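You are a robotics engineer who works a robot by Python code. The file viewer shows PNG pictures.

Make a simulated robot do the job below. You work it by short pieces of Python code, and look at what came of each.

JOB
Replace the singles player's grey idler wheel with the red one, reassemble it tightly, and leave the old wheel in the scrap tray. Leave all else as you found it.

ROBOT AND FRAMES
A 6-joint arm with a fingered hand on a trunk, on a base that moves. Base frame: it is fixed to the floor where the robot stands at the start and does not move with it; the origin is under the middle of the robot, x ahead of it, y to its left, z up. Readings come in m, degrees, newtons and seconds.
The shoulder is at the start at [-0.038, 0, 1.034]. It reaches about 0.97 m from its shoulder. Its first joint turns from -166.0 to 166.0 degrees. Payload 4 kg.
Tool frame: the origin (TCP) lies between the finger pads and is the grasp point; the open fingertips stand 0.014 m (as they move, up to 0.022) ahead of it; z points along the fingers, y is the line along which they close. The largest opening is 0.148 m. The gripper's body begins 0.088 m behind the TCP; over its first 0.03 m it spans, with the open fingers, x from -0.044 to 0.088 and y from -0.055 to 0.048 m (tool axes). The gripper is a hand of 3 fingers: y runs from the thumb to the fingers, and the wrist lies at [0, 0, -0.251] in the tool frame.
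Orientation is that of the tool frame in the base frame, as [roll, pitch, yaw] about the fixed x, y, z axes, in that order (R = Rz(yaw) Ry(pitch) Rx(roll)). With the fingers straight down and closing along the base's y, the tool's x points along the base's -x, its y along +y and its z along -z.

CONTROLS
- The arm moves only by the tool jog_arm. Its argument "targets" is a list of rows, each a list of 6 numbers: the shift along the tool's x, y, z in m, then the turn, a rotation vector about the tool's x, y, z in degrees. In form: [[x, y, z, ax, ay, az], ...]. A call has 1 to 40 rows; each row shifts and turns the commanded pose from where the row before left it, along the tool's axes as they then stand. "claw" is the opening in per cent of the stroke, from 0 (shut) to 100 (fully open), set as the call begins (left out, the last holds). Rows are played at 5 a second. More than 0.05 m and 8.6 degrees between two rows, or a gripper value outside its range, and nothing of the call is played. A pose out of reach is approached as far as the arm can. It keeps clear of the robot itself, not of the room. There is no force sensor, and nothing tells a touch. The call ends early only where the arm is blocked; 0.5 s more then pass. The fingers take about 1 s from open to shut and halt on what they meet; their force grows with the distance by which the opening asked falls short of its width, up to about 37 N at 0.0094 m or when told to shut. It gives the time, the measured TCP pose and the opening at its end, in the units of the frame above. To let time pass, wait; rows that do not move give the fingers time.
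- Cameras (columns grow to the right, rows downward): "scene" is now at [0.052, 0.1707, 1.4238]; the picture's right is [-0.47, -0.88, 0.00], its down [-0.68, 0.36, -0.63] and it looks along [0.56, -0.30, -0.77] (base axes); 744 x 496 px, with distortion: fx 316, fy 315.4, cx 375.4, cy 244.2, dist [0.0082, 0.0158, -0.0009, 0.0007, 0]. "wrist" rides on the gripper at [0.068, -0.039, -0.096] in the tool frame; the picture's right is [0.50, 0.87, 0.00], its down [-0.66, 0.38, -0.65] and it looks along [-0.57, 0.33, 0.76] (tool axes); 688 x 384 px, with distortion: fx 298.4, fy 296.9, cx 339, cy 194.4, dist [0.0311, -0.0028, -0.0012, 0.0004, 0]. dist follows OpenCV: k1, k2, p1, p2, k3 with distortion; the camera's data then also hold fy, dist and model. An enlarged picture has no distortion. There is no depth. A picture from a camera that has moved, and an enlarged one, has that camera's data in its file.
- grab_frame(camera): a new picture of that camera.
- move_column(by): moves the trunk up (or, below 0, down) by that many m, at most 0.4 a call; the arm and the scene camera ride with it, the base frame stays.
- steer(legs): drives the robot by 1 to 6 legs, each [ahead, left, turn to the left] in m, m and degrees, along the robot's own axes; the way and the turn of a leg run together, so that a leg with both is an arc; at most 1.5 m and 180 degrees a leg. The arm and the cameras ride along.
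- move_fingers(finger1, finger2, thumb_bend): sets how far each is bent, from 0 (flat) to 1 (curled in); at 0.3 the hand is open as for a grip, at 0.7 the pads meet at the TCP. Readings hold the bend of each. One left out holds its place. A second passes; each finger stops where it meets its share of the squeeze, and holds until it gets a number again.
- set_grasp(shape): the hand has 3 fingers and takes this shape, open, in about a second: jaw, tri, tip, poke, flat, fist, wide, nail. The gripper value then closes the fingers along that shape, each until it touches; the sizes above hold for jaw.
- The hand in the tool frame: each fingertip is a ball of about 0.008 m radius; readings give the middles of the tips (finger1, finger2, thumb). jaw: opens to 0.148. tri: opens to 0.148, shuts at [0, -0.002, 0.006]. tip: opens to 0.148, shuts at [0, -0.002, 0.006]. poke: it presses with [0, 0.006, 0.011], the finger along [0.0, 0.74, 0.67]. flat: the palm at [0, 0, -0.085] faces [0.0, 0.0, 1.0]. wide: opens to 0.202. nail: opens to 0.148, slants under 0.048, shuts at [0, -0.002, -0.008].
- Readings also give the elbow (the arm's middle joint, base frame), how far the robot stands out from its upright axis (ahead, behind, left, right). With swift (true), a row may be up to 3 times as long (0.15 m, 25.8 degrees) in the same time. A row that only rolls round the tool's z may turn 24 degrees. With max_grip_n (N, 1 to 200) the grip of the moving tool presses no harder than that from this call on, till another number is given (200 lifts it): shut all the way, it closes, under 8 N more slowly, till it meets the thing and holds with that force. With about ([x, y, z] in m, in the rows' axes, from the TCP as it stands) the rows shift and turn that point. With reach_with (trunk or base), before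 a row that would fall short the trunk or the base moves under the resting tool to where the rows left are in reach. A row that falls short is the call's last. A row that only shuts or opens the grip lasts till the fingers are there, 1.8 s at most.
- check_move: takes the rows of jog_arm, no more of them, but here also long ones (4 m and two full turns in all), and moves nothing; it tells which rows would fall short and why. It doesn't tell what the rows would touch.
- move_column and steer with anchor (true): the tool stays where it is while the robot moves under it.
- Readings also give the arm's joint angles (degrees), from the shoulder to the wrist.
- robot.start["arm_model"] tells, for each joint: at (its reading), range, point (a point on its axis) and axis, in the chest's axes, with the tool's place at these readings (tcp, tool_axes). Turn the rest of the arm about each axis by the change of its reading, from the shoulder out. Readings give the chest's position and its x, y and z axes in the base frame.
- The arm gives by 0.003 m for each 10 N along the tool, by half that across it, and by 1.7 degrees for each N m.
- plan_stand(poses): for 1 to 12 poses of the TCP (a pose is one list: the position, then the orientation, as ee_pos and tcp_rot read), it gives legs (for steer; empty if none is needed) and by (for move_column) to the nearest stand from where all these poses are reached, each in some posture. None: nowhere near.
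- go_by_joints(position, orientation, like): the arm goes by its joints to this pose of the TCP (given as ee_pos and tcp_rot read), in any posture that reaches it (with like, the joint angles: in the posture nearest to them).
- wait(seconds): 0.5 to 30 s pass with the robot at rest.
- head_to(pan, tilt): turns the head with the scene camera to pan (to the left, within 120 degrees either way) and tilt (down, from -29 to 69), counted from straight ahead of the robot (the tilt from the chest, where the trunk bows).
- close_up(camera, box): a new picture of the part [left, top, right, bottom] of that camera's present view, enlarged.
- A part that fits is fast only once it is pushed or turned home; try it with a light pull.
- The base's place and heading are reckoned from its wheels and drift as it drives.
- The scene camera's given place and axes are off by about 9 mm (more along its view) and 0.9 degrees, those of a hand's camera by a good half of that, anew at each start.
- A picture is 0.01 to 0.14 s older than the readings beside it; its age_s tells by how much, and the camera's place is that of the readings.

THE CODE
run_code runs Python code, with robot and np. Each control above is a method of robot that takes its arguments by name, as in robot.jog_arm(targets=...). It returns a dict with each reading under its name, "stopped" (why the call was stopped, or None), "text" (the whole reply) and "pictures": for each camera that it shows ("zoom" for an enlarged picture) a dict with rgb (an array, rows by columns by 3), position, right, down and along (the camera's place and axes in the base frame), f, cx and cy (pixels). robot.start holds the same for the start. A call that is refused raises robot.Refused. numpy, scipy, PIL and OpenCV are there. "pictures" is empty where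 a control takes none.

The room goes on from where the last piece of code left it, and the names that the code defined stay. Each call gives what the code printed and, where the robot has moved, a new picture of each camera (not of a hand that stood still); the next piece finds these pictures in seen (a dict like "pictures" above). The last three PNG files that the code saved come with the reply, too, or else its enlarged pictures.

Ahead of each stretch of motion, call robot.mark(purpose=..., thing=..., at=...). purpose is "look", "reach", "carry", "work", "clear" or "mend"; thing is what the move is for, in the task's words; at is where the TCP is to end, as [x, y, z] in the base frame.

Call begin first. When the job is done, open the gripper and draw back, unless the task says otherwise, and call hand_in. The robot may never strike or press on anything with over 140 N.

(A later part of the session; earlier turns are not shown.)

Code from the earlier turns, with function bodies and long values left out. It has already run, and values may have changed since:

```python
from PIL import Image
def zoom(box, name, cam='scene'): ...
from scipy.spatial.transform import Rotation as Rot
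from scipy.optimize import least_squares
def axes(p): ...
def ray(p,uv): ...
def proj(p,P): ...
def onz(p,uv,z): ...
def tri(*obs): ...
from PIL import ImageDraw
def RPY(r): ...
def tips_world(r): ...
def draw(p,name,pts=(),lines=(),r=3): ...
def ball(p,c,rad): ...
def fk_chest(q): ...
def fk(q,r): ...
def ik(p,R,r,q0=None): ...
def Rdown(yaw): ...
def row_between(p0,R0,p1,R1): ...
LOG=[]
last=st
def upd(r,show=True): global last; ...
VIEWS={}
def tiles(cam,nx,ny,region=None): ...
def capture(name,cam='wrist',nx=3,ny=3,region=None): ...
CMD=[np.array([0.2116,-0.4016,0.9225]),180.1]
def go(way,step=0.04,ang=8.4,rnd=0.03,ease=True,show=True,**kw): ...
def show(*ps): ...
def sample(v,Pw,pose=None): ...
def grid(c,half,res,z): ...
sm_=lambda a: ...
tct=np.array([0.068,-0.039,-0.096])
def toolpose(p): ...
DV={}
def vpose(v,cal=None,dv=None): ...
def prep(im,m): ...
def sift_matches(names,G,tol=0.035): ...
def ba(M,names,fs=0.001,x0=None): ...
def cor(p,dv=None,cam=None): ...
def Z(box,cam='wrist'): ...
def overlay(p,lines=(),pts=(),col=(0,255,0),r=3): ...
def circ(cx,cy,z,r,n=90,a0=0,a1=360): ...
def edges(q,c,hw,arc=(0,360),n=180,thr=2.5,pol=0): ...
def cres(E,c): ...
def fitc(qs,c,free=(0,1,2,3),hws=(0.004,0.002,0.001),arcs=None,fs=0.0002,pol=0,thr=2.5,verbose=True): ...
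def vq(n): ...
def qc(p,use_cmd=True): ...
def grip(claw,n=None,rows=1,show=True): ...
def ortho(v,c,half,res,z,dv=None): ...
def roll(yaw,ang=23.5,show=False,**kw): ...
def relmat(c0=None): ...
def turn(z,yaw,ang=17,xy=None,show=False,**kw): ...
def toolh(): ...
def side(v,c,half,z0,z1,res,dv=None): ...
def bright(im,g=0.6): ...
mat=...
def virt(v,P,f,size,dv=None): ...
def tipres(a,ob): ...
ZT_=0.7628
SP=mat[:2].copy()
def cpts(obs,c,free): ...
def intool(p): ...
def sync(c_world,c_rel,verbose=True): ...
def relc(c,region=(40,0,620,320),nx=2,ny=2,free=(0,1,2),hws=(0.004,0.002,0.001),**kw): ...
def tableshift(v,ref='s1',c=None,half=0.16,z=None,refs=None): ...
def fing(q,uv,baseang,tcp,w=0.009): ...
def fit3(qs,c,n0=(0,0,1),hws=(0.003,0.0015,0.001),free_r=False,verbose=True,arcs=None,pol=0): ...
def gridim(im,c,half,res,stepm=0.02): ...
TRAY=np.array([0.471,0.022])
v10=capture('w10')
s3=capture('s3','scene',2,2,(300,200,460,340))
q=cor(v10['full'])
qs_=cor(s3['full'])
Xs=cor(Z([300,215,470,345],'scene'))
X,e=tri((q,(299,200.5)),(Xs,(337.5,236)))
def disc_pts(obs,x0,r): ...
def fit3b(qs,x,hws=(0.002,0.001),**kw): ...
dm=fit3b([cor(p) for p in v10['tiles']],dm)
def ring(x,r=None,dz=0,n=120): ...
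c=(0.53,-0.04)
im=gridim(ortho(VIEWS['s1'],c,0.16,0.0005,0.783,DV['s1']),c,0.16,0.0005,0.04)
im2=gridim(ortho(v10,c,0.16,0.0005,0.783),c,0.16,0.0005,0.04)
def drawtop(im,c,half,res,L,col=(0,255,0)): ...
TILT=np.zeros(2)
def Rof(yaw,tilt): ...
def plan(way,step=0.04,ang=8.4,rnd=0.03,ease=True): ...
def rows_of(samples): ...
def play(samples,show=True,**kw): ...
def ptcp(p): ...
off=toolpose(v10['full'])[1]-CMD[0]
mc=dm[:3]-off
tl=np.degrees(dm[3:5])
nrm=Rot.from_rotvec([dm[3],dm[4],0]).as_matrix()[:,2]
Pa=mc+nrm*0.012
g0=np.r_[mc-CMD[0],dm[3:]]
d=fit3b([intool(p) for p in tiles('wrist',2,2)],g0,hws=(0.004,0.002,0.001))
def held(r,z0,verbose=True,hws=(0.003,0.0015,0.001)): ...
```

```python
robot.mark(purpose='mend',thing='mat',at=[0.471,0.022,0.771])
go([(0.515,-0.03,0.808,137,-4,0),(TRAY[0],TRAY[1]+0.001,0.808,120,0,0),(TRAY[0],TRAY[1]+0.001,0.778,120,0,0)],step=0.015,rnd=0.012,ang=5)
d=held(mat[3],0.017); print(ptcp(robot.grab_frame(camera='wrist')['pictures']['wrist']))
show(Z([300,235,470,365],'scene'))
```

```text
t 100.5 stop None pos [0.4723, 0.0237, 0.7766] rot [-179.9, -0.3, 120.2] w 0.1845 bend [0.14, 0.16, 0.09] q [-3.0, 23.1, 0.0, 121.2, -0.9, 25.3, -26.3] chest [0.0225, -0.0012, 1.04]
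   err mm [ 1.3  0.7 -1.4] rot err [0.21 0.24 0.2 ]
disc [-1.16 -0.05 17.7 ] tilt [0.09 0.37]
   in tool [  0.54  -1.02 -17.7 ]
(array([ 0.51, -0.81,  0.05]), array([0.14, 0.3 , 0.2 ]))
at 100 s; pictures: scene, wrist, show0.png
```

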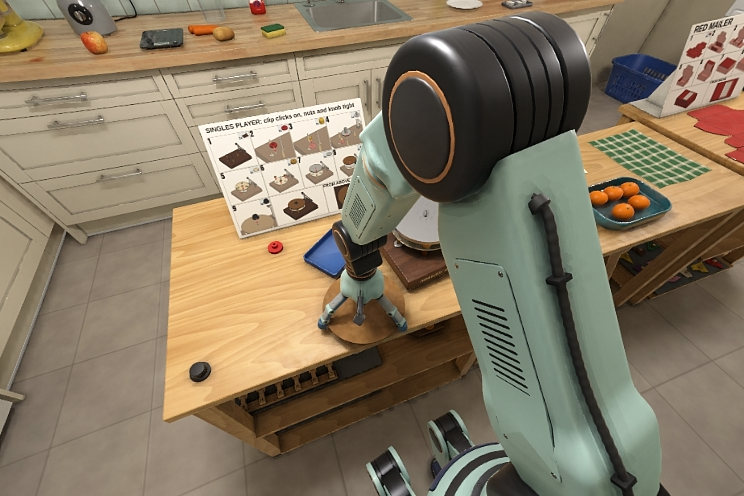

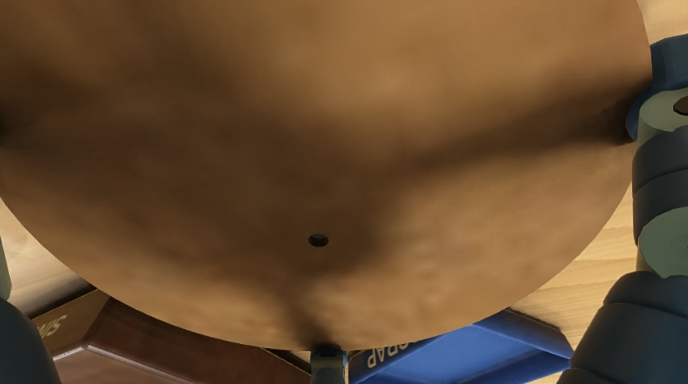

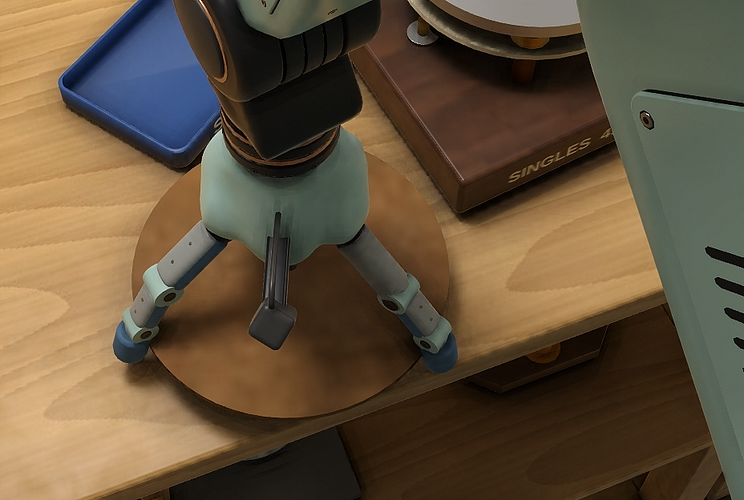

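```python
go([(TRAY[0],TRAY[1]+0.001,0.7695,120)],step=0.004,show=False)
robot.mark(purpose='clear',thing='mat',at=[0.471,0.022,0.85])
grip(100)
d=held(mat[3],0.018); MATPARK=(CMD[0].copy(),CMD[1],d.copy())
robot.mark(purpose='reach',thing='platter',at=[float(SP[0]),float(SP[1]),0.861])
go([(TRAY[0],TRAY[1],0.815,120)],step=0.018,ease=False,show=False)
go([(TRAY[0]+0.005,TRAY[1]-0.01,0.925,122),(SP[0],SP[1],0.925,130),(SP[0],SP[1],0.895,130)],step=0.04,rnd=0.04)
v11=capture('w11',nx=2,ny=2)
PLAT=np.array([SP[0],SP[1],0.8752,0.0853])
c=relc(PLAT,region=(0,0,688,384),free=(0,1,2,3)); c=relc(PLAT,region=(0,0,688,384)); sync(PLAT,c); print(ptcp(v11['full']))
show(Z([295,140,360,195]))
```

```text
t 102.9 stop None pos [0.4725, 0.0228, 0.768] rot [-179.9, -0.2, 120.2] w 0.202 bend [0.04, 0.04, 0.0] q [-3.0, 24.4, 0.0, 121.1, -0.9, 24.1, -26.3] chest [0.0225, -0.0012, 1.04]
   tips [[0.096, 0.0545, -0.0119], [-0.0963, 0.0556, -0.0122], [-0.0001, -0.1093, -0.0136]] err mm [ 1.5 -0.2 -1.5]
disc [-0.75 -0.31 19.09] tilt [-0.05  0.03]
   in tool [  0.1   -0.8  -19.09]
t 106.6 stop None pos [0.5811, -0.2065, 0.8933] rot [179.7, 0.1, 129.9] w 0.2011 bend [0.04, 0.06, 0.0] q [22.7, 28.0, 0.0, 86.3, 5.1, 55.9, -65.0] chest [0.0225, -0.0012, 1.04]
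   err mm [ 1.6  0.4 -1.7] rot err [ 0.12 -0.29 -0.1 ]
numpy/_core/fromnumeric.py:3860: RuntimeWarning: Mean of empty slice.
  return _methods._mean(a, axis=axis, dtype=dtype,
numpy/_core/_methods.py:144: RuntimeWarning: invalid value encountered in scalar divide
  ret = ret.dtype.type(ret / rcount)
code16:32: RuntimeWarning: Mean of empty slice.
  if verbose: print('circle',np.round(c*1000,2),'n',len(E),'med',round(np.median(np.abs(s.fun))*1000,3),'inl',round((np.abs(s.fun)<0.0003).mean(),2))
circle [-73.46  33.94  85.05   0.  ] n 0 med nan inl nan
circle [ -1.42   0.81 -19.56  85.3 ] n 138 med 0.05 inl 0.98
tool is at cmd + [ 1.42 -0.81 -0.24]
(array([ 2.12, -0.85, -1.02]), array([ 0.02,  0.01, -0.08]))
at 107 s; pictures: scene, wrist, show0.png
```

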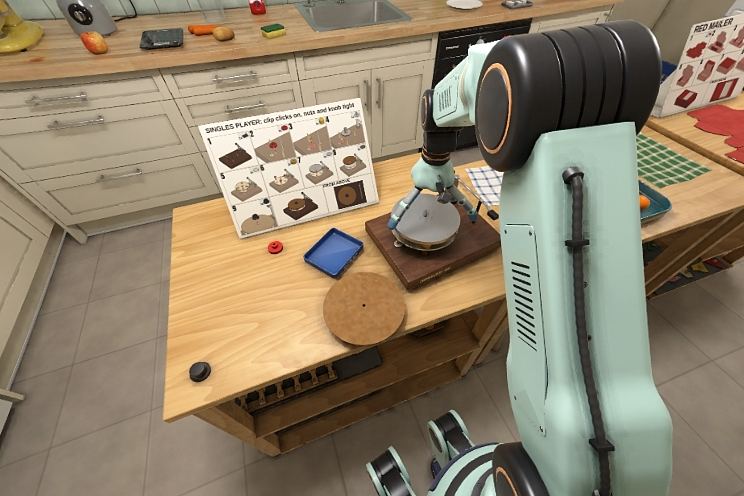

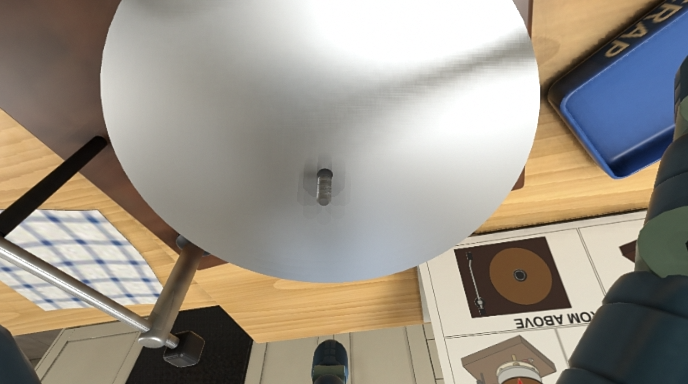

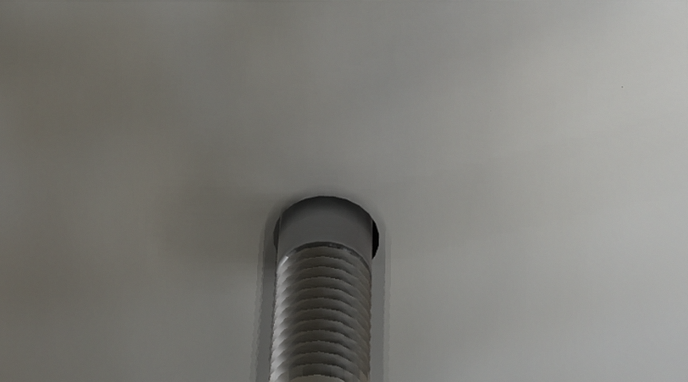

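```python
CMD[0]=sync(PLAT,c,False)
go([(SP[0],SP[1],0.8608,130)],step=0.012)
held(PLAT[3],0.0144)
grip(0,12)
held(PLAT[3],0.0144)
robot.mark(purpose='carry',thing='platter',at=[0.658,0.0175,0.78])
go([(SP[0],SP[1],0.870,130)],step=0.004)
held(PLAT[3],0.0144)
show(Z([375,175,480,265],'scene'))
```

```text
t 107.9 stop None pos [0.5787, -0.2055, 0.8603] rot [179.7, 0.1, 129.9] w 0.2011 bend [0.04, 0.06, 0.0] q [22.4, 30.2, 0.0, 88.5, 5.3, 51.5, -65.2] chest [0.0226, -0.0013, 1.04]
   err mm [-0.8  1.4 -0.5] rot err [ 0.12 -0.29 -0.1 ]
disc [ 1.47 -0.61 13.41] tilt [-0.05  0.1 ]
   in tool [ -1.42   0.73 -13.41]
t 109.6 stop None pos [0.5783, -0.2047, 0.86] rot [179.6, 0.2, 129.9] w 0.1682 bend [0.22, 0.2, 0.14] q [22.4, 30.1, 0.0, 88.5, 5.4, 51.5, -65.2] chest [0.0224, -0.0011, 1.04]
   tips [[0.078, 0.0454, 0.0011], [-0.0807, 0.0466, -0.0007], [0.0003, -0.0913, -0.0007]] err mm [-1.2  2.2 -0.8]
disc [ 1.4  -0.84 13.55] tilt [-0.2   0.14]
   in tool [ -1.54   0.53 -13.55]
t 111.1 stop None pos [0.5794, -0.2049, 0.8689] rot [179.7, 0.1, 129.9] w 0.1692 bend [0.24, 0.22, 0.19] q [22.5, 29.5, 0.0, 88.1, 5.3, 52.6, -65.1] chest [0.0228, -0.0014, 1.04]
   err mm [-0.1  2.  -1.1] rot err [ 0.12 -0.29 -0.1 ]
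disc [ 1.14 -0.87 12.59] tilt [-0.2   0.43]
   in tool [ -1.4    0.32 -12.59]
at 111 s; pictures: scene, wrist, show0.png
```

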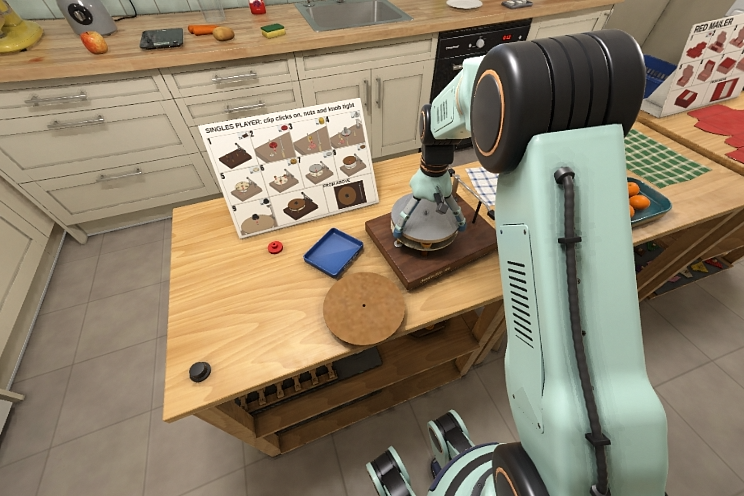

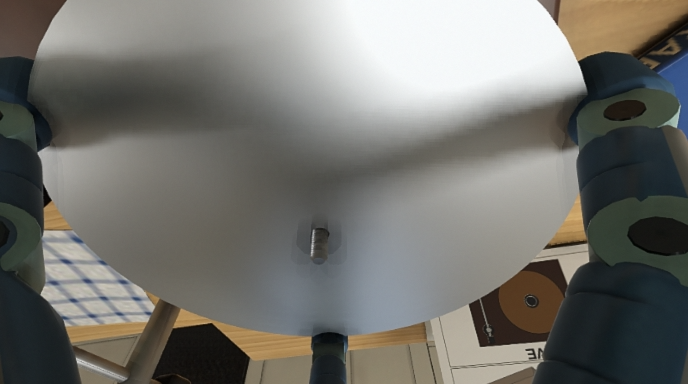

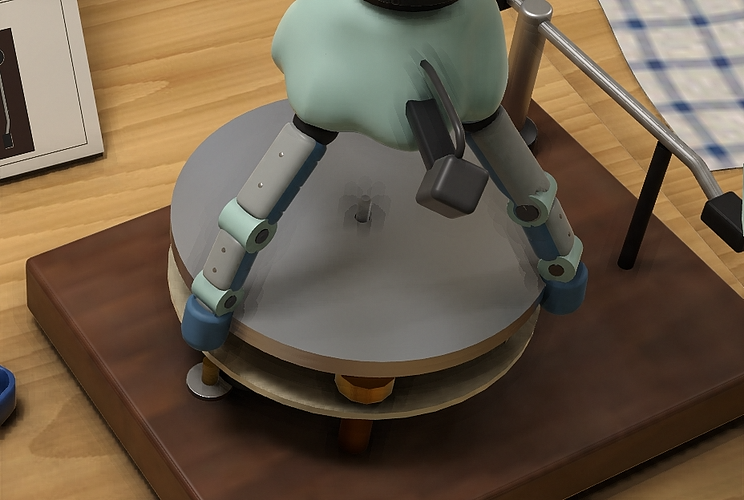

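```python
go([(SP[0],SP[1],0.908,130)],step=0.007)
held(PLAT[3],0.0125)
c=(0.658,0.0175)
s4=capture('s4','scene',2,2,(295,200,480,300))
show(Z([375,165,480,265],'scene'),gridim(ortho(s4,c,0.11,0.0004,0.784),c,0.11,0.0004))
```

```text
t 113.2 stop None pos [0.5791, -0.2054, 0.9063] rot [179.7, 0.1, 129.9] w 0.168 bend [0.24, 0.22, 0.19] q [22.8, 26.7, 0.0, 86.2, 5.0, 57.2, -64.9] chest [0.0228, -0.0013, 1.04]
   err mm [-0.4  1.5 -1.7] rot err [ 0.12 -0.29 -0.1 ]
disc [ 1.17 -0.83 12.25] tilt [-0.52  0.32]
   in tool [ -1.39   0.36 -12.25]
at 113 s; pictures: scene, wrist, show0.png, show1.png
```

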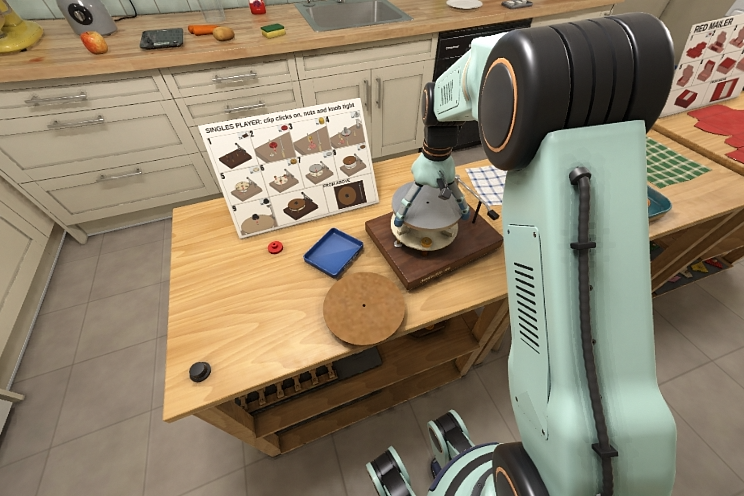

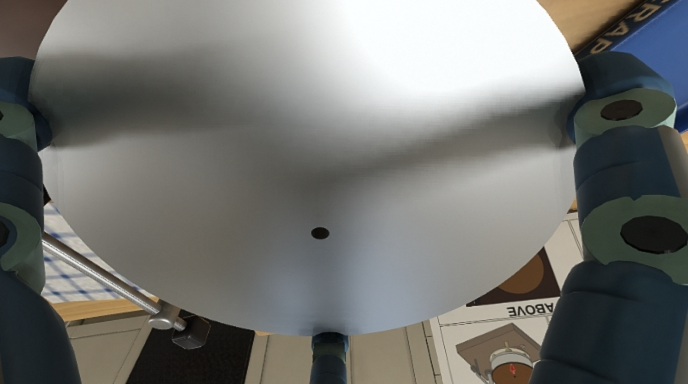

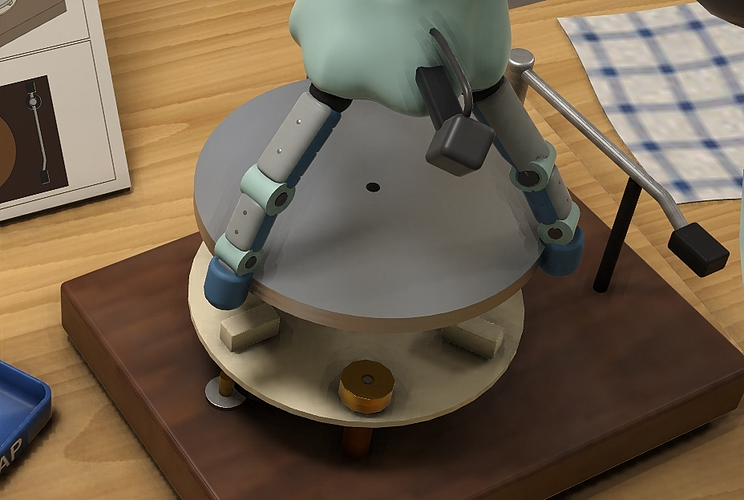

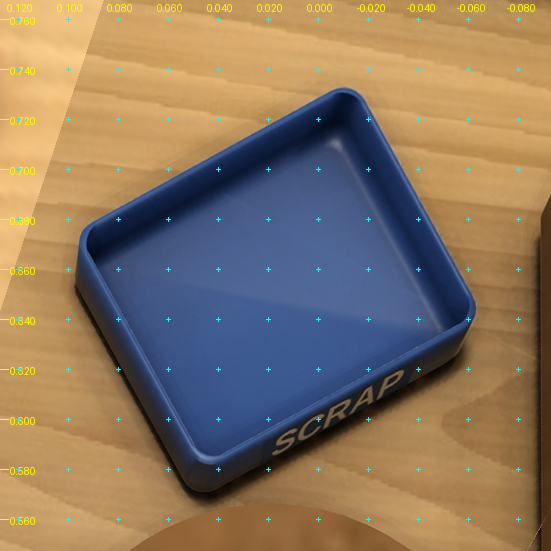

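```python
SCRAP=np.array([0.6575,0.0165]); pp=SCRAP-[0.001,-0.001]
go([(0.586,-0.19,0.914,130),(pp[0],pp[1],0.905,130),(pp[0],pp[1],0.79,130)],step=0.028,rnd=0.05)
d=held(PLAT[3],0.012); print(ptcp(robot.grab_frame(camera='wrist')['pictures']['wrist']))
show(Z([280,195,400,300],'scene'),Z([380,180,470,260],'scene'))
```

```text
t 116.5 stop None pos [0.6556, 0.0187, 0.7896] rot [179.7, 0.1, 129.9] w 0.1685 bend [0.24, 0.22, 0.19] q [-1.7, 40.8, 0.0, 79.7, -0.3, 48.8, -37.9] chest [0.0228, -0.0013, 1.04]
   err mm [-0.9  1.2 -0.4] rot err [ 0.12 -0.29 -0.1 ]
disc [ 1.26 -0.95 11.83] tilt [-0.43  0.44]
   in tool [ -1.53   0.35 -11.83]
(array([-1.66,  1.4 , -1.82]), array([ 0.11, -0.11, -0.05]))
at 116 s; pictures: scene, wrist, show0.png, show1.png
```

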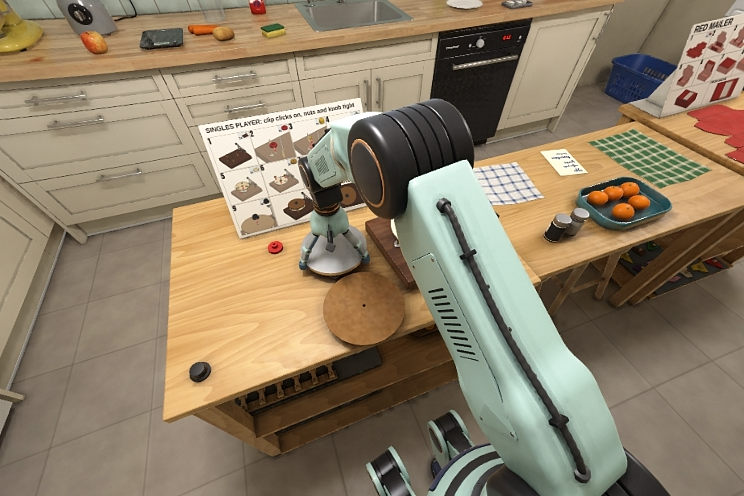

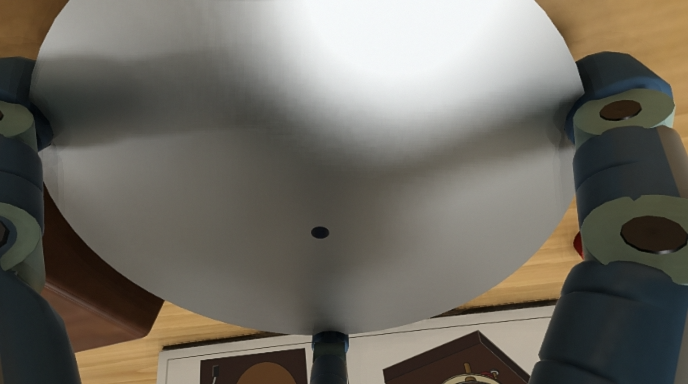

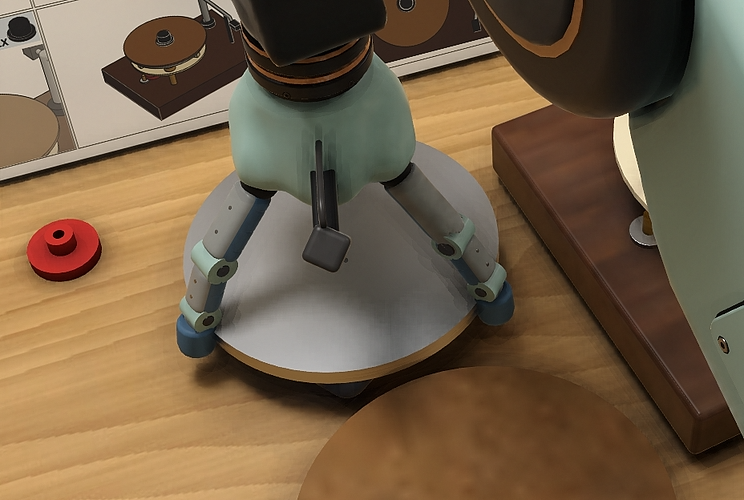

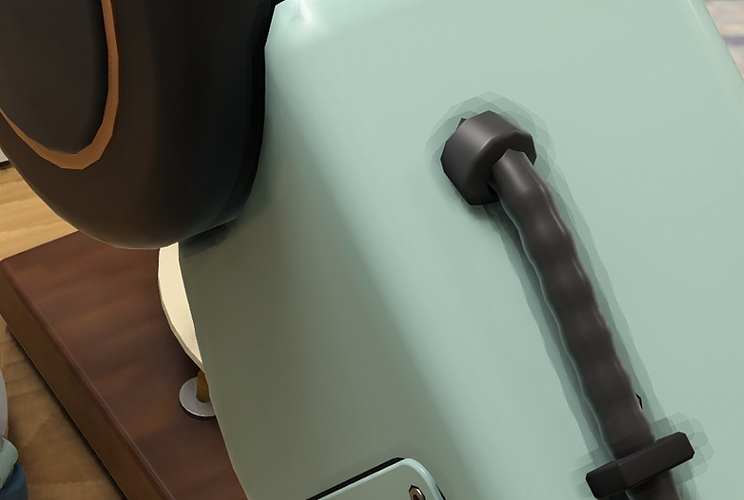

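```python
go([(pp[0],pp[1],0.7815,130)],step=0.004,show=False)
robot.mark(purpose='clear',thing='platter',at=[0.6575,0.0165,0.86])
grip(97)
d=held(PLAT[3],0.0135); PLATPARK=(CMD[0].copy(),CMD[1],d.copy())
go([(pp[0],pp[1],0.85,130)],step=0.022,show=False)
upd(robot.set_grasp(shape='tri'))
robot.mark(purpose='reach',thing='nut',at=[0.53,-0.165,0.861])
go([(0.64,-0.02,0.925,115),(0.585,-0.17,0.945,60)],step=0.04,rnd=0.04,claw=60)
v12=capture('w12'); print(ptcp(v12['full']))
s5=capture('s5','scene',2,2,(365,175,495,275))
show(Z([380,185,470,265],'scene'))
```

```text
t 119.0 stop None pos [0.6569, 0.0193, 0.781] rot [179.9, 0.2, 129.9] w 0.1948 bend [0.09, 0.1, 0.0] q [-1.7, 41.7, 0.0, 79.5, -0.3, 48.0, -37.9] chest [0.0225, -0.0012, 1.04]
   tips [[0.0916, 0.0521, -0.0092], [-0.0918, 0.0527, -0.0093], [-0.0001, -0.1061, -0.0123]] err mm [ 0.4  1.8 -0.5]
disc [ 1.37 -0.96 13.04] tilt [-0.17  0.08]
   in tool [ -1.62   0.43 -13.04]
t 121.5 stop None pos [0.6571, 0.0181, 0.8499] rot [179.9, 0.2, 129.9] w 0.1478 bend [0.29, 0.29, 0.16] q [-1.7, 35.7, 0.0, 78.4, -0.3, 55.1, -38.0] chest [0.0225, -0.0012, 1.04]
t 124.2 stop None pos [0.5845, -0.169, 0.9435] rot [-179.9, 0.0, 60.1] w 0.0889 bend [0.46, 0.46, 0.46] q [19.0, 23.0, 0.0, 85.6, 4.0, 61.5, 9.4] chest [0.0225, -0.0012, 1.04]
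   err mm [-0.5  1.  -1.5] rot err [0.05 0.09 0.1 ]
(array([-0.21,  1.01, -0.36]), array([0.12, 0.12, 0.08]))
at 124 s; pictures: scene, wrist, show0.png
```

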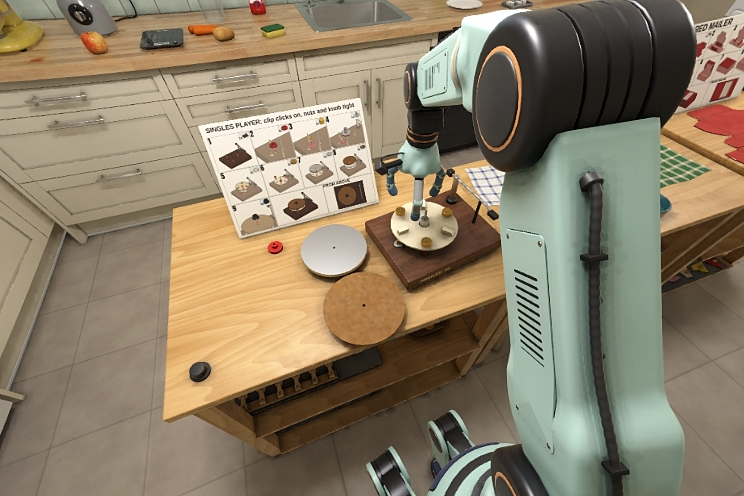

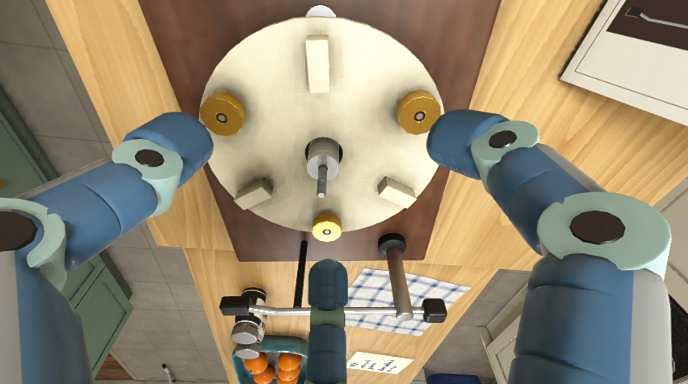

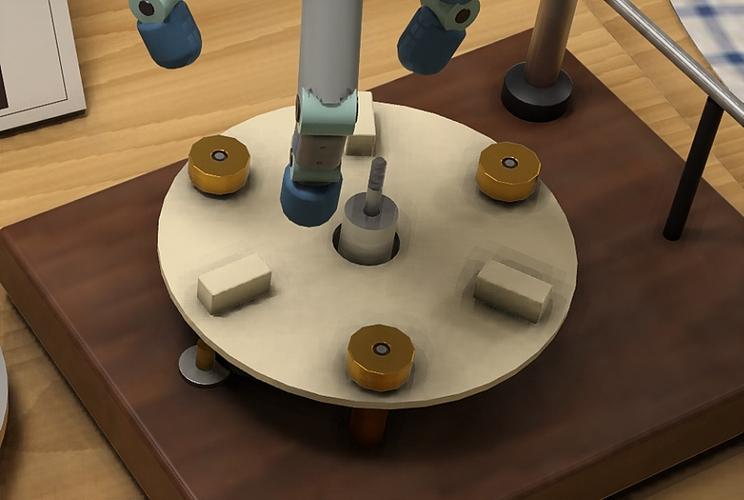

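```python
names=['w2','w3','w4','w7','w9','s1','w12','s5']
M=sift_matches(['w2','w9','s1','w12','s5'],grid((0.62,-0.2),(0.3,0.35),0.0006,ZT_),tol=0.006)
def locate(name,refs,planes,tol=0.006):
    v=VIEWS[name]; A=[];cb=[]
    import io,contextlib
    for c,half,z in planes:
        for rf in refs:
            with contextlib.redirect_stdout(io.StringIO()): Mx=sift_matches([rf,name],grid(c,half,0.0006,z),tol=tol)
            Rr,tr=vpose(VIEWS[rf],dv=DV.get(rf))
            for m in Mx: d=Rr@m[1]; A.append(tr+d*(z-tr[2])/d[2]); cb.append(m[3])
    A=np.array(A);cb=np.array(cb)
    def f(x):
        R,t=vpose(v,dv=x); c=(A-t)@R; c/=np.linalg.norm(c,axis=1)[:,None]; return np.r_[(c-cb).ravel()/0.001,x[3:]/0.002,x[:3]/0.002]
    s=least_squares(f,np.zeros(6),loss='cauchy',x_scale=1e-3); DV[name]=s.x
    print(name,'n',len(A),'dv',np.round(s.x*1000,2),'med',np.median(np.abs(s.fun)))
locate('w12',['s1','w2','w3','w4','w7'],[((0.62,-0.2),(0.28,0.22),ZT_)])
locate('s5',['s1'],[((0.62,-0.2),(0.28,0.22),ZT_)])
Q=vq('w12')+vq('s5')
PL=fitc(Q,[*SP,0.846,0.0853],hws=(0.002,0.001))
fitc(vq('w12'),PL,free=(0,1,2),hws=(0.002,0.001))
zn=[Z(b) for b in ([190,80,260,145],[385,80,455,145],[300,205,355,250])]
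zsc=cor(Z([380,185,470,265],'scene'),DV['s5'])
q=cor(v12['full'],DV['w12'])
NUT=[]
for uv,us in [((221,117),(381,349)),((419,117),(219,156)),((326.5,231.5),(509,162))]:
    X,e=tri((q,uv),(zsc,us)); c=fitc(Q,[*X,0.0134],hws=(0.0015,0.0008)); NUT.append(c); print(X,e,'radial',np.linalg.norm(c[:2]-SP),np.degrees(np.arctan2(*(c[:2]-SP)[::-1])))
print('sleeve top',tri((q,(323,165)),(zsc,(371,210))),'spindle',tri((q,(321.5,196)),(zsc,(380,162))))
ims=[overlay(cor(p,DV['w12']),[circ(*c),circ(c[0],c[1],PL[2],c[3])]) for p,c in zip(zn,NUT)]
show(np.vstack([np.hstack(ims[:2]),np.hstack([ims[2],ims[2]*0])]),np.hstack([gridim(ortho(VIEWS[n],SP,0.1,0.0003,NUT[0][2],DV[n]),SP,0.1,0.0003) for n in('w12','s5')]))
```

```text
w2 w9 222; w2 s1 467; w2 w12 44; w2 s5 118; w9 s1 326; w9 w12 104; w9 s5 39; s1 w12 169; s1 s5 425; w12 s5 56; 
w12 n 481 dv [-0.62  0.19 -0.2   1.16  0.3   0.7 ] med 0.2964282535645735
s5 n 206 dv [0.22 0.04 0.71 0.07 0.57 0.41] med 0.2311783396645728
circle [ 579.74 -207.13  847.08   85.47] n 312 med 0.093 inl 0.91
circle [ 579.78 -206.97  847.1    85.47] n 146 med 0.073 inl 0.88
circle [ 519.   -172.11  860.83   12.4 ] n 447 med 0.203 inl 0.71
[ 0.5191 -0.1722  0.8603] [0.0003, 0.0003] radial 0.06982822575968137 150.08100925627818
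circle [ 639.7  -171.98  860.75   12.26] n 308 med 0.135 inl 0.78
[ 0.6399 -0.1723  0.8599] [0.0002, 0.0002] radial 0.06959855348302467 30.15654166774025
circle [ 580.7  -277.63  859.1    12.68] n 301 med 0.111 inl 0.87
[ 0.5801 -0.2765  0.8602] [0.0002, 0.0002] radial 0.07070071900183363 -89.0396039888952
sleeve top (array([ 0.58  , -0.2066,  0.8639]), [0.0012, 0.0012]) spindle (array([ 0.58  , -0.2082,  0.8917]), [0.0004, 0.0004])
at 124 s; pictures: show0.png, show1.png
```

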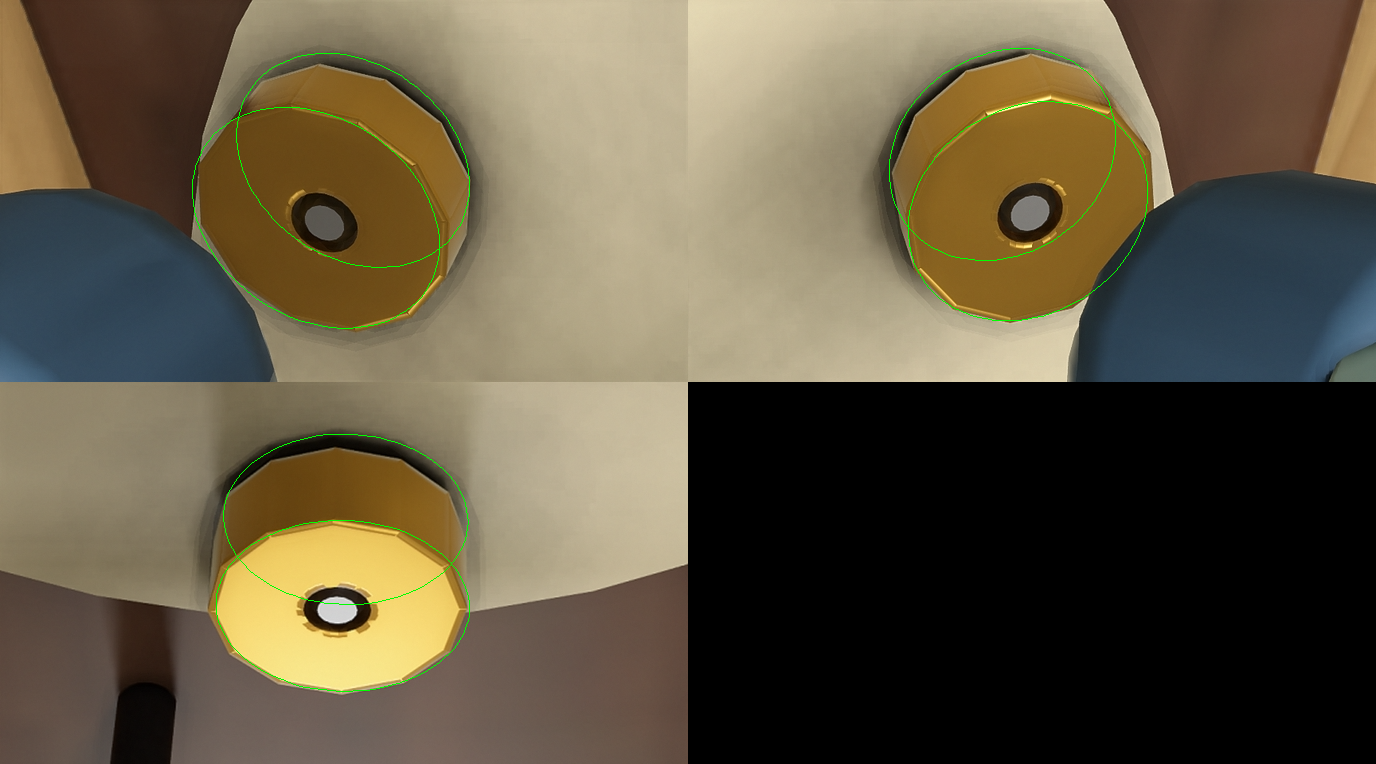

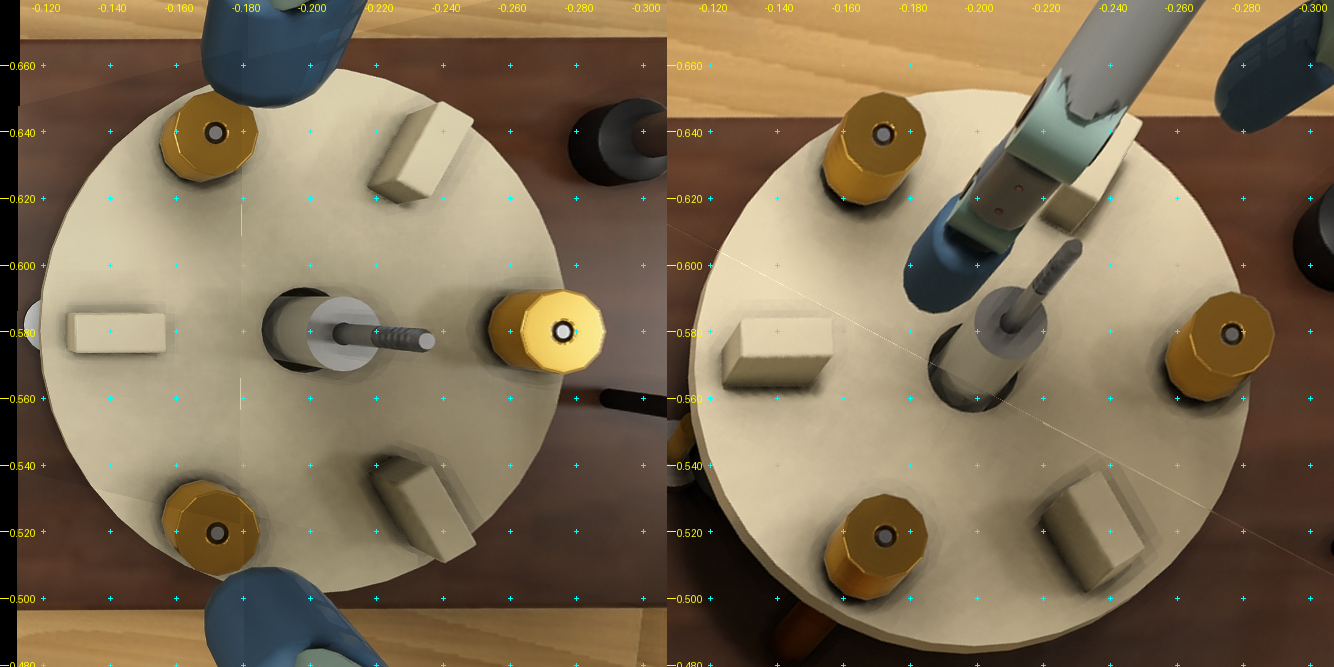

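```python
za=cor(Z([440,160,510,228],'scene'),DV['s5']); zb=cor(Z([210,225,460,365]),DV['w12'])
zc=cor(Z([365,140,425,190],'scene'),DV['s5'])
show(za,zb,zc)
```

```text
at 124 s; pictures: show0.png, show1.png, show2.png
```

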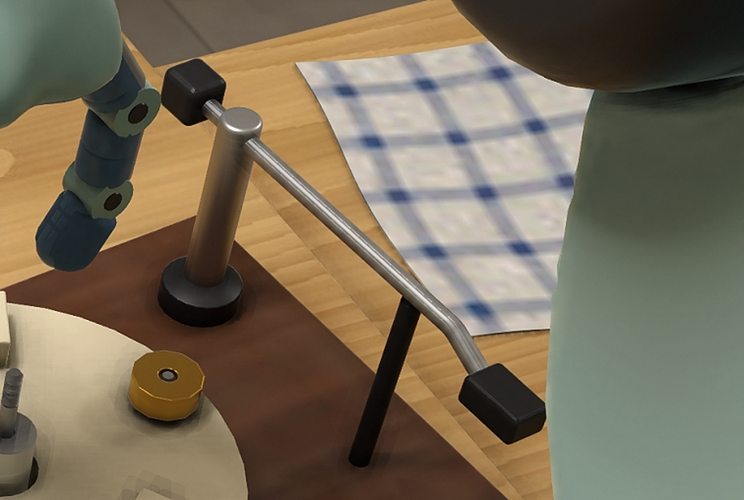

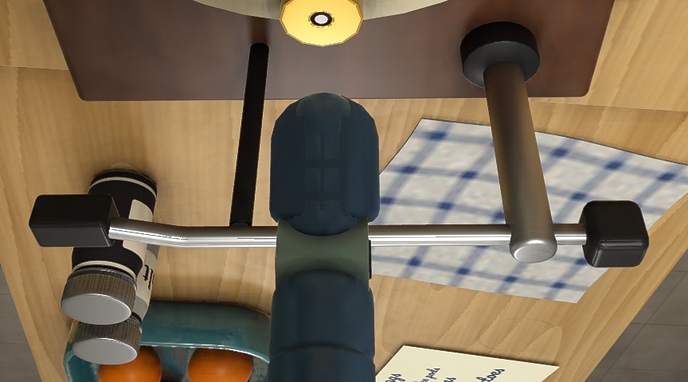

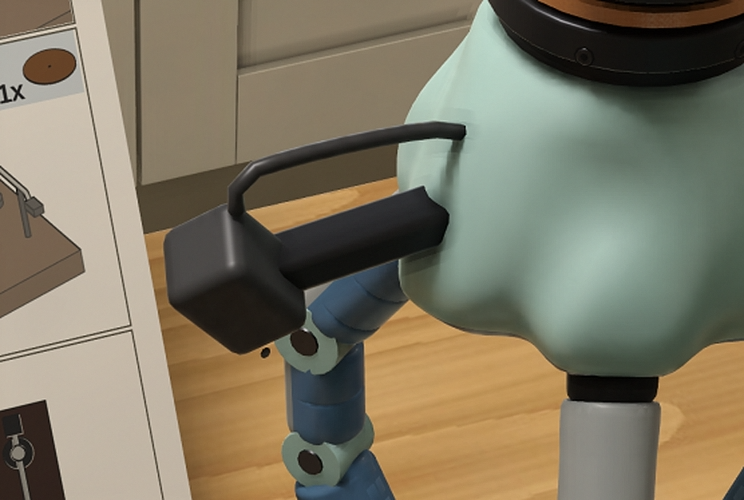

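```python
TA={}
for n,ua,ub in [('pivot top',(241,121),(535,252)),('rest foot',(359,461),(259,48)),('bend',(447,319),(182,235)),('head',(506,392),(68,232)),('weight',(194,76),(617,248)),('tube at pivot',(247,143),(508,234))]:
    X,e=tri((za,ua),(zb,ub)); TA[n]=X; print(n,X,e,'from nut3',round(np.linalg.norm(X[:2]-NUT[2][:2]),4))
for uv in [(240,352),(168,300),(166,240),(303,325)]: print(uv,fing(zc,uv,CMD[1]+30,CMD[0],0.013))
Rt=Rdown(CMD[1]); print(proj(zc,CMD[0]+Rt@tct),proj(zc,cor(v12['full'])['position']))
```

```text
pivot top [ 0.6504 -0.3536  0.8954] [0.0005, 0.0005] from nut3 0.1031
rest foot [ 0.5502 -0.3539  0.8066] [0.0001, 0.0001] from nut3 0.0821
bend [ 0.5322 -0.3512  0.8919] [0.0013, 0.0013] from nut3 0.0881
head [ 0.4953 -0.3446  0.8933] [0.0005, 0.0005] from nut3 0.1086
weight [ 0.6788 -0.3532  0.8954] [0.0007, 0.0007] from nut3 0.1238
tube at pivot [ 0.6421 -0.3511  0.891 ] [0.0002, 0.0002] from nut3 0.0958
(240, 352) [  93.1 -107.3]
(168, 300) [ 108.7 -124.9]
(166, 240) [ 109.1 -138.4]
(303, 325) [  79.2 -108.7]
[[272.5564 339.5464]] [[242.8875 371.7124]]
at 124 s; pictures: none, as the robot has not moved
```

```python
import io,contextlib
def quiet(f,*a,**k):
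    with contextlib.redirect_stdout(io.StringIO()): return f(*a,**k)
def yawlim(P,lim=169):
    q,_=ik(np.array(P),Rdown(65),last,[20,30,0,90,0,55,0]); return 65+q[6]-lim,65+q[6]+lim
STUD=[np.array([0.5191,-0.1722]),np.array([0.6399,-0.1722]),np.array([0.5800,-0.2768])]
print([yawlim([*s,0.861]) for s in STUD])
def zoomat(P,half=0.02,cam='wrist',aspect=1.8):
    """enlarged picture about world point P (by the commanded pose)"""
    g=robot.grab_frame(camera=cam)['pictures'][cam]; q=qc(g) if cam=='wrist' else cor(g)
    u,v=proj(q,P)[0]; h=half*q['f']/((np.array(P)-q['position'])@q['along']); Wd,H=(688,384) if cam=='wrist' else (744,496)
    if cam=='scene': aspect=1.5
    l=np.clip(u-h*aspect,0,Wd-2*h*aspect);t=np.clip(v-h,0,H-2*h)
    return Z([l,t,l+2*h*aspect,t+2*h],cam)
def plate_tool(verbose=True):
    c=quiet(relc,PL,region=(0,0,688,384),hws=(0.004,0.002,0.001)); t=PL[:3]-c[:3]
    if verbose: print('by plate: tool',np.round(t*1000,2),'- cmd',np.round((t-CMD[0])*1000,2))
    return t
y0,y1=yawlim([*STUD[0],0.861])
robot.mark(purpose='reach',thing='nut',at=[0.5191,-0.1722,0.861])
go([(*STUD[0],0.925,-50),(*STUD[0],0.885,y0)],rnd=0.02,step=0.03,claw=27)
t=plate_tool(); CMD[0]=t.copy()
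p=zoomat([*STUD[0],0.856],0.022); q=qc(p)
show(overlay(q,[circ(*STUD[0],0.860,0.0035),circ(*STUD[0],0.860,0.013),circ(*STUD[0],0.8485,0.013)]))
```

```text
[(np.float64(-103.6099382252112), np.float64(234.39006177478882)), (np.float64(-97.53857066153444), np.float64(240.46142933846556)), (np.float64(-110.69338070493893), np.float64(227.30661929506107))]
t 129.1 stop None pos [0.5189, -0.1703, 0.8832] rot [179.8, 0.1, -103.6] w 0.0401 bend [0.59, 0.59, 0.59] q [21.4, 19.6, 0.0, 103.4, 5.2, 47.5, 169.1] chest [0.0225, -0.0012, 1.04]
   err mm [-0.2  1.9 -1.8] rot err [0.14 0.17 0.01]
by plate: tool [ 518.69 -171.66  883.47] - cmd [-0.41  0.54 -1.53]
at 129 s; pictures: scene, wrist, show0.png
```

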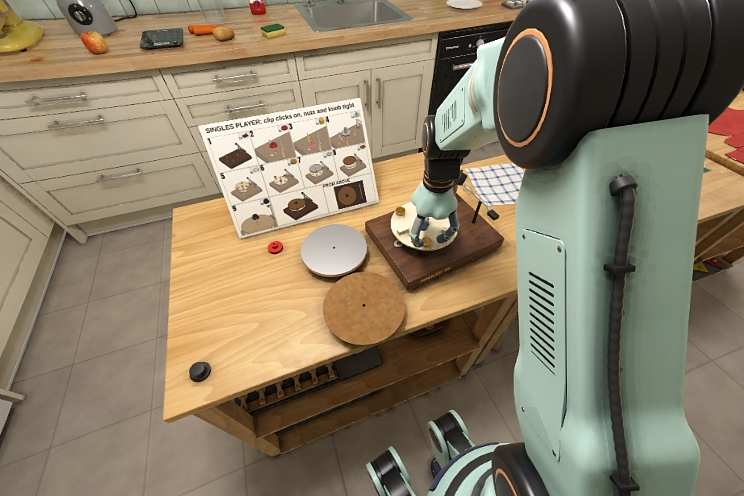

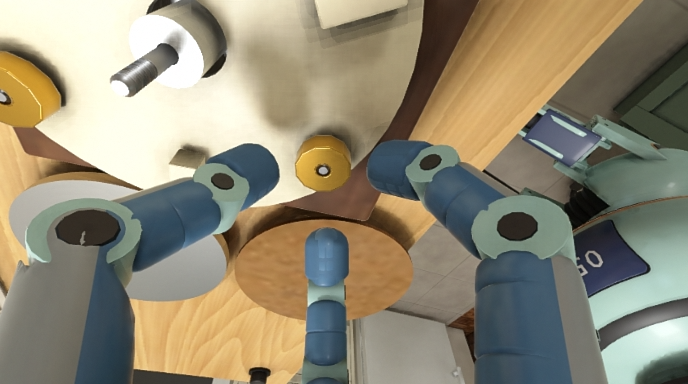

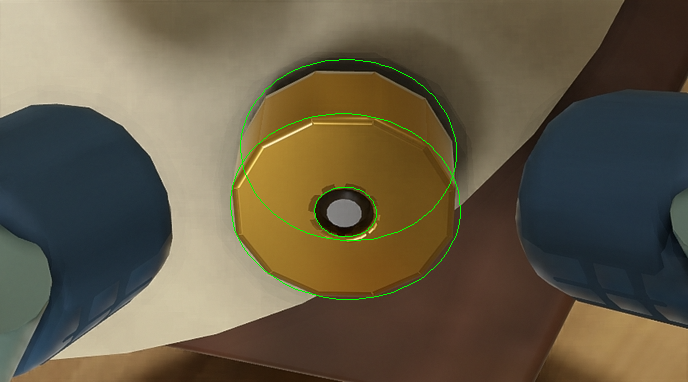

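```python
def nutpic(h=0.022):
    return zoomat([CMD[0][0],CMD[0][1],CMD[0][2]-0.005],h)
go([(*STUD[0],0.8618,y0)],step=0.008)
t=plate_tool(); pa=nutpic()
robot.mark(purpose='work',thing='nut',at=[0.5191,-0.1722,0.864])
grip(0,20)
t0_=plate_tool(); pb=nutpic()
go([(*STUD[0],0.8621,y0+25)],ang=8,ease=False,show=False)
turn(0.8635,y1,show=True)
t1_=plate_tool(); pc=nutpic(); print('rise',(t1_[2]-t0_[2])*1000)
show(np.vstack([np.hstack([pa['rgb'],pb['rgb']]),np.hstack([pc['rgb'],pc['rgb']*0])]),zoomat([*STUD[0],0.86],0.04,'scene'))
```

```text
t 130.4 stop None pos [0.5197, -0.1731, 0.8615] rot [179.8, 0.1, -103.5] w 0.0401 bend [0.59, 0.59, 0.59] q [21.2, 21.7, 0.0, 104.0, 5.5, 44.7, 168.9] chest [0.0226, -0.0013, 1.04]
   err mm [ 0.6 -0.9 -0.3] rot err [0.14 0.17 0.11]
by plate: tool [ 519.23 -172.45  862.48] - cmd [ 0.13 -0.25  0.68]
t 131.7 stop None pos [0.5195, -0.1731, 0.8613] rot [179.8, 0.1, -103.5] w 0.021 bend [0.65, 0.65, 0.64] q [21.2, 21.7, 0.0, 104.0, 5.5, 44.6, 168.9] chest [0.0226, -0.0013, 1.04]
   tips [[0.0161, 0.0096, 0.0059], [-0.0147, 0.0091, 0.0063], [0.0, -0.0179, 0.0058]] err mm [ 0.4 -0.9 -0.5]
by plate: tool [ 519.24 -172.28  862.61] - cmd [ 0.14 -0.08  0.81]
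t 138.2 stop None pos [0.5192, -0.1723, 0.8628] rot [179.9, -0.1, -125.5] w 0.0205 bend [0.65, 0.65, 0.65] q [21.3, 21.6, 0.0, 104.0, 5.3, 44.7, -169.2] chest [0.0226, -0.0016, 1.04]
   err mm [ 0.1 -0.1 -0.7] rot err [-0.02  0.14  0.11]
by plate: tool [ 519.52 -174.29  864.01] - cmd [ 0.42 -2.09  0.51]
rise 1.3974995183396732
at 138 s; pictures: scene, wrist, show0.png, show1.png
```

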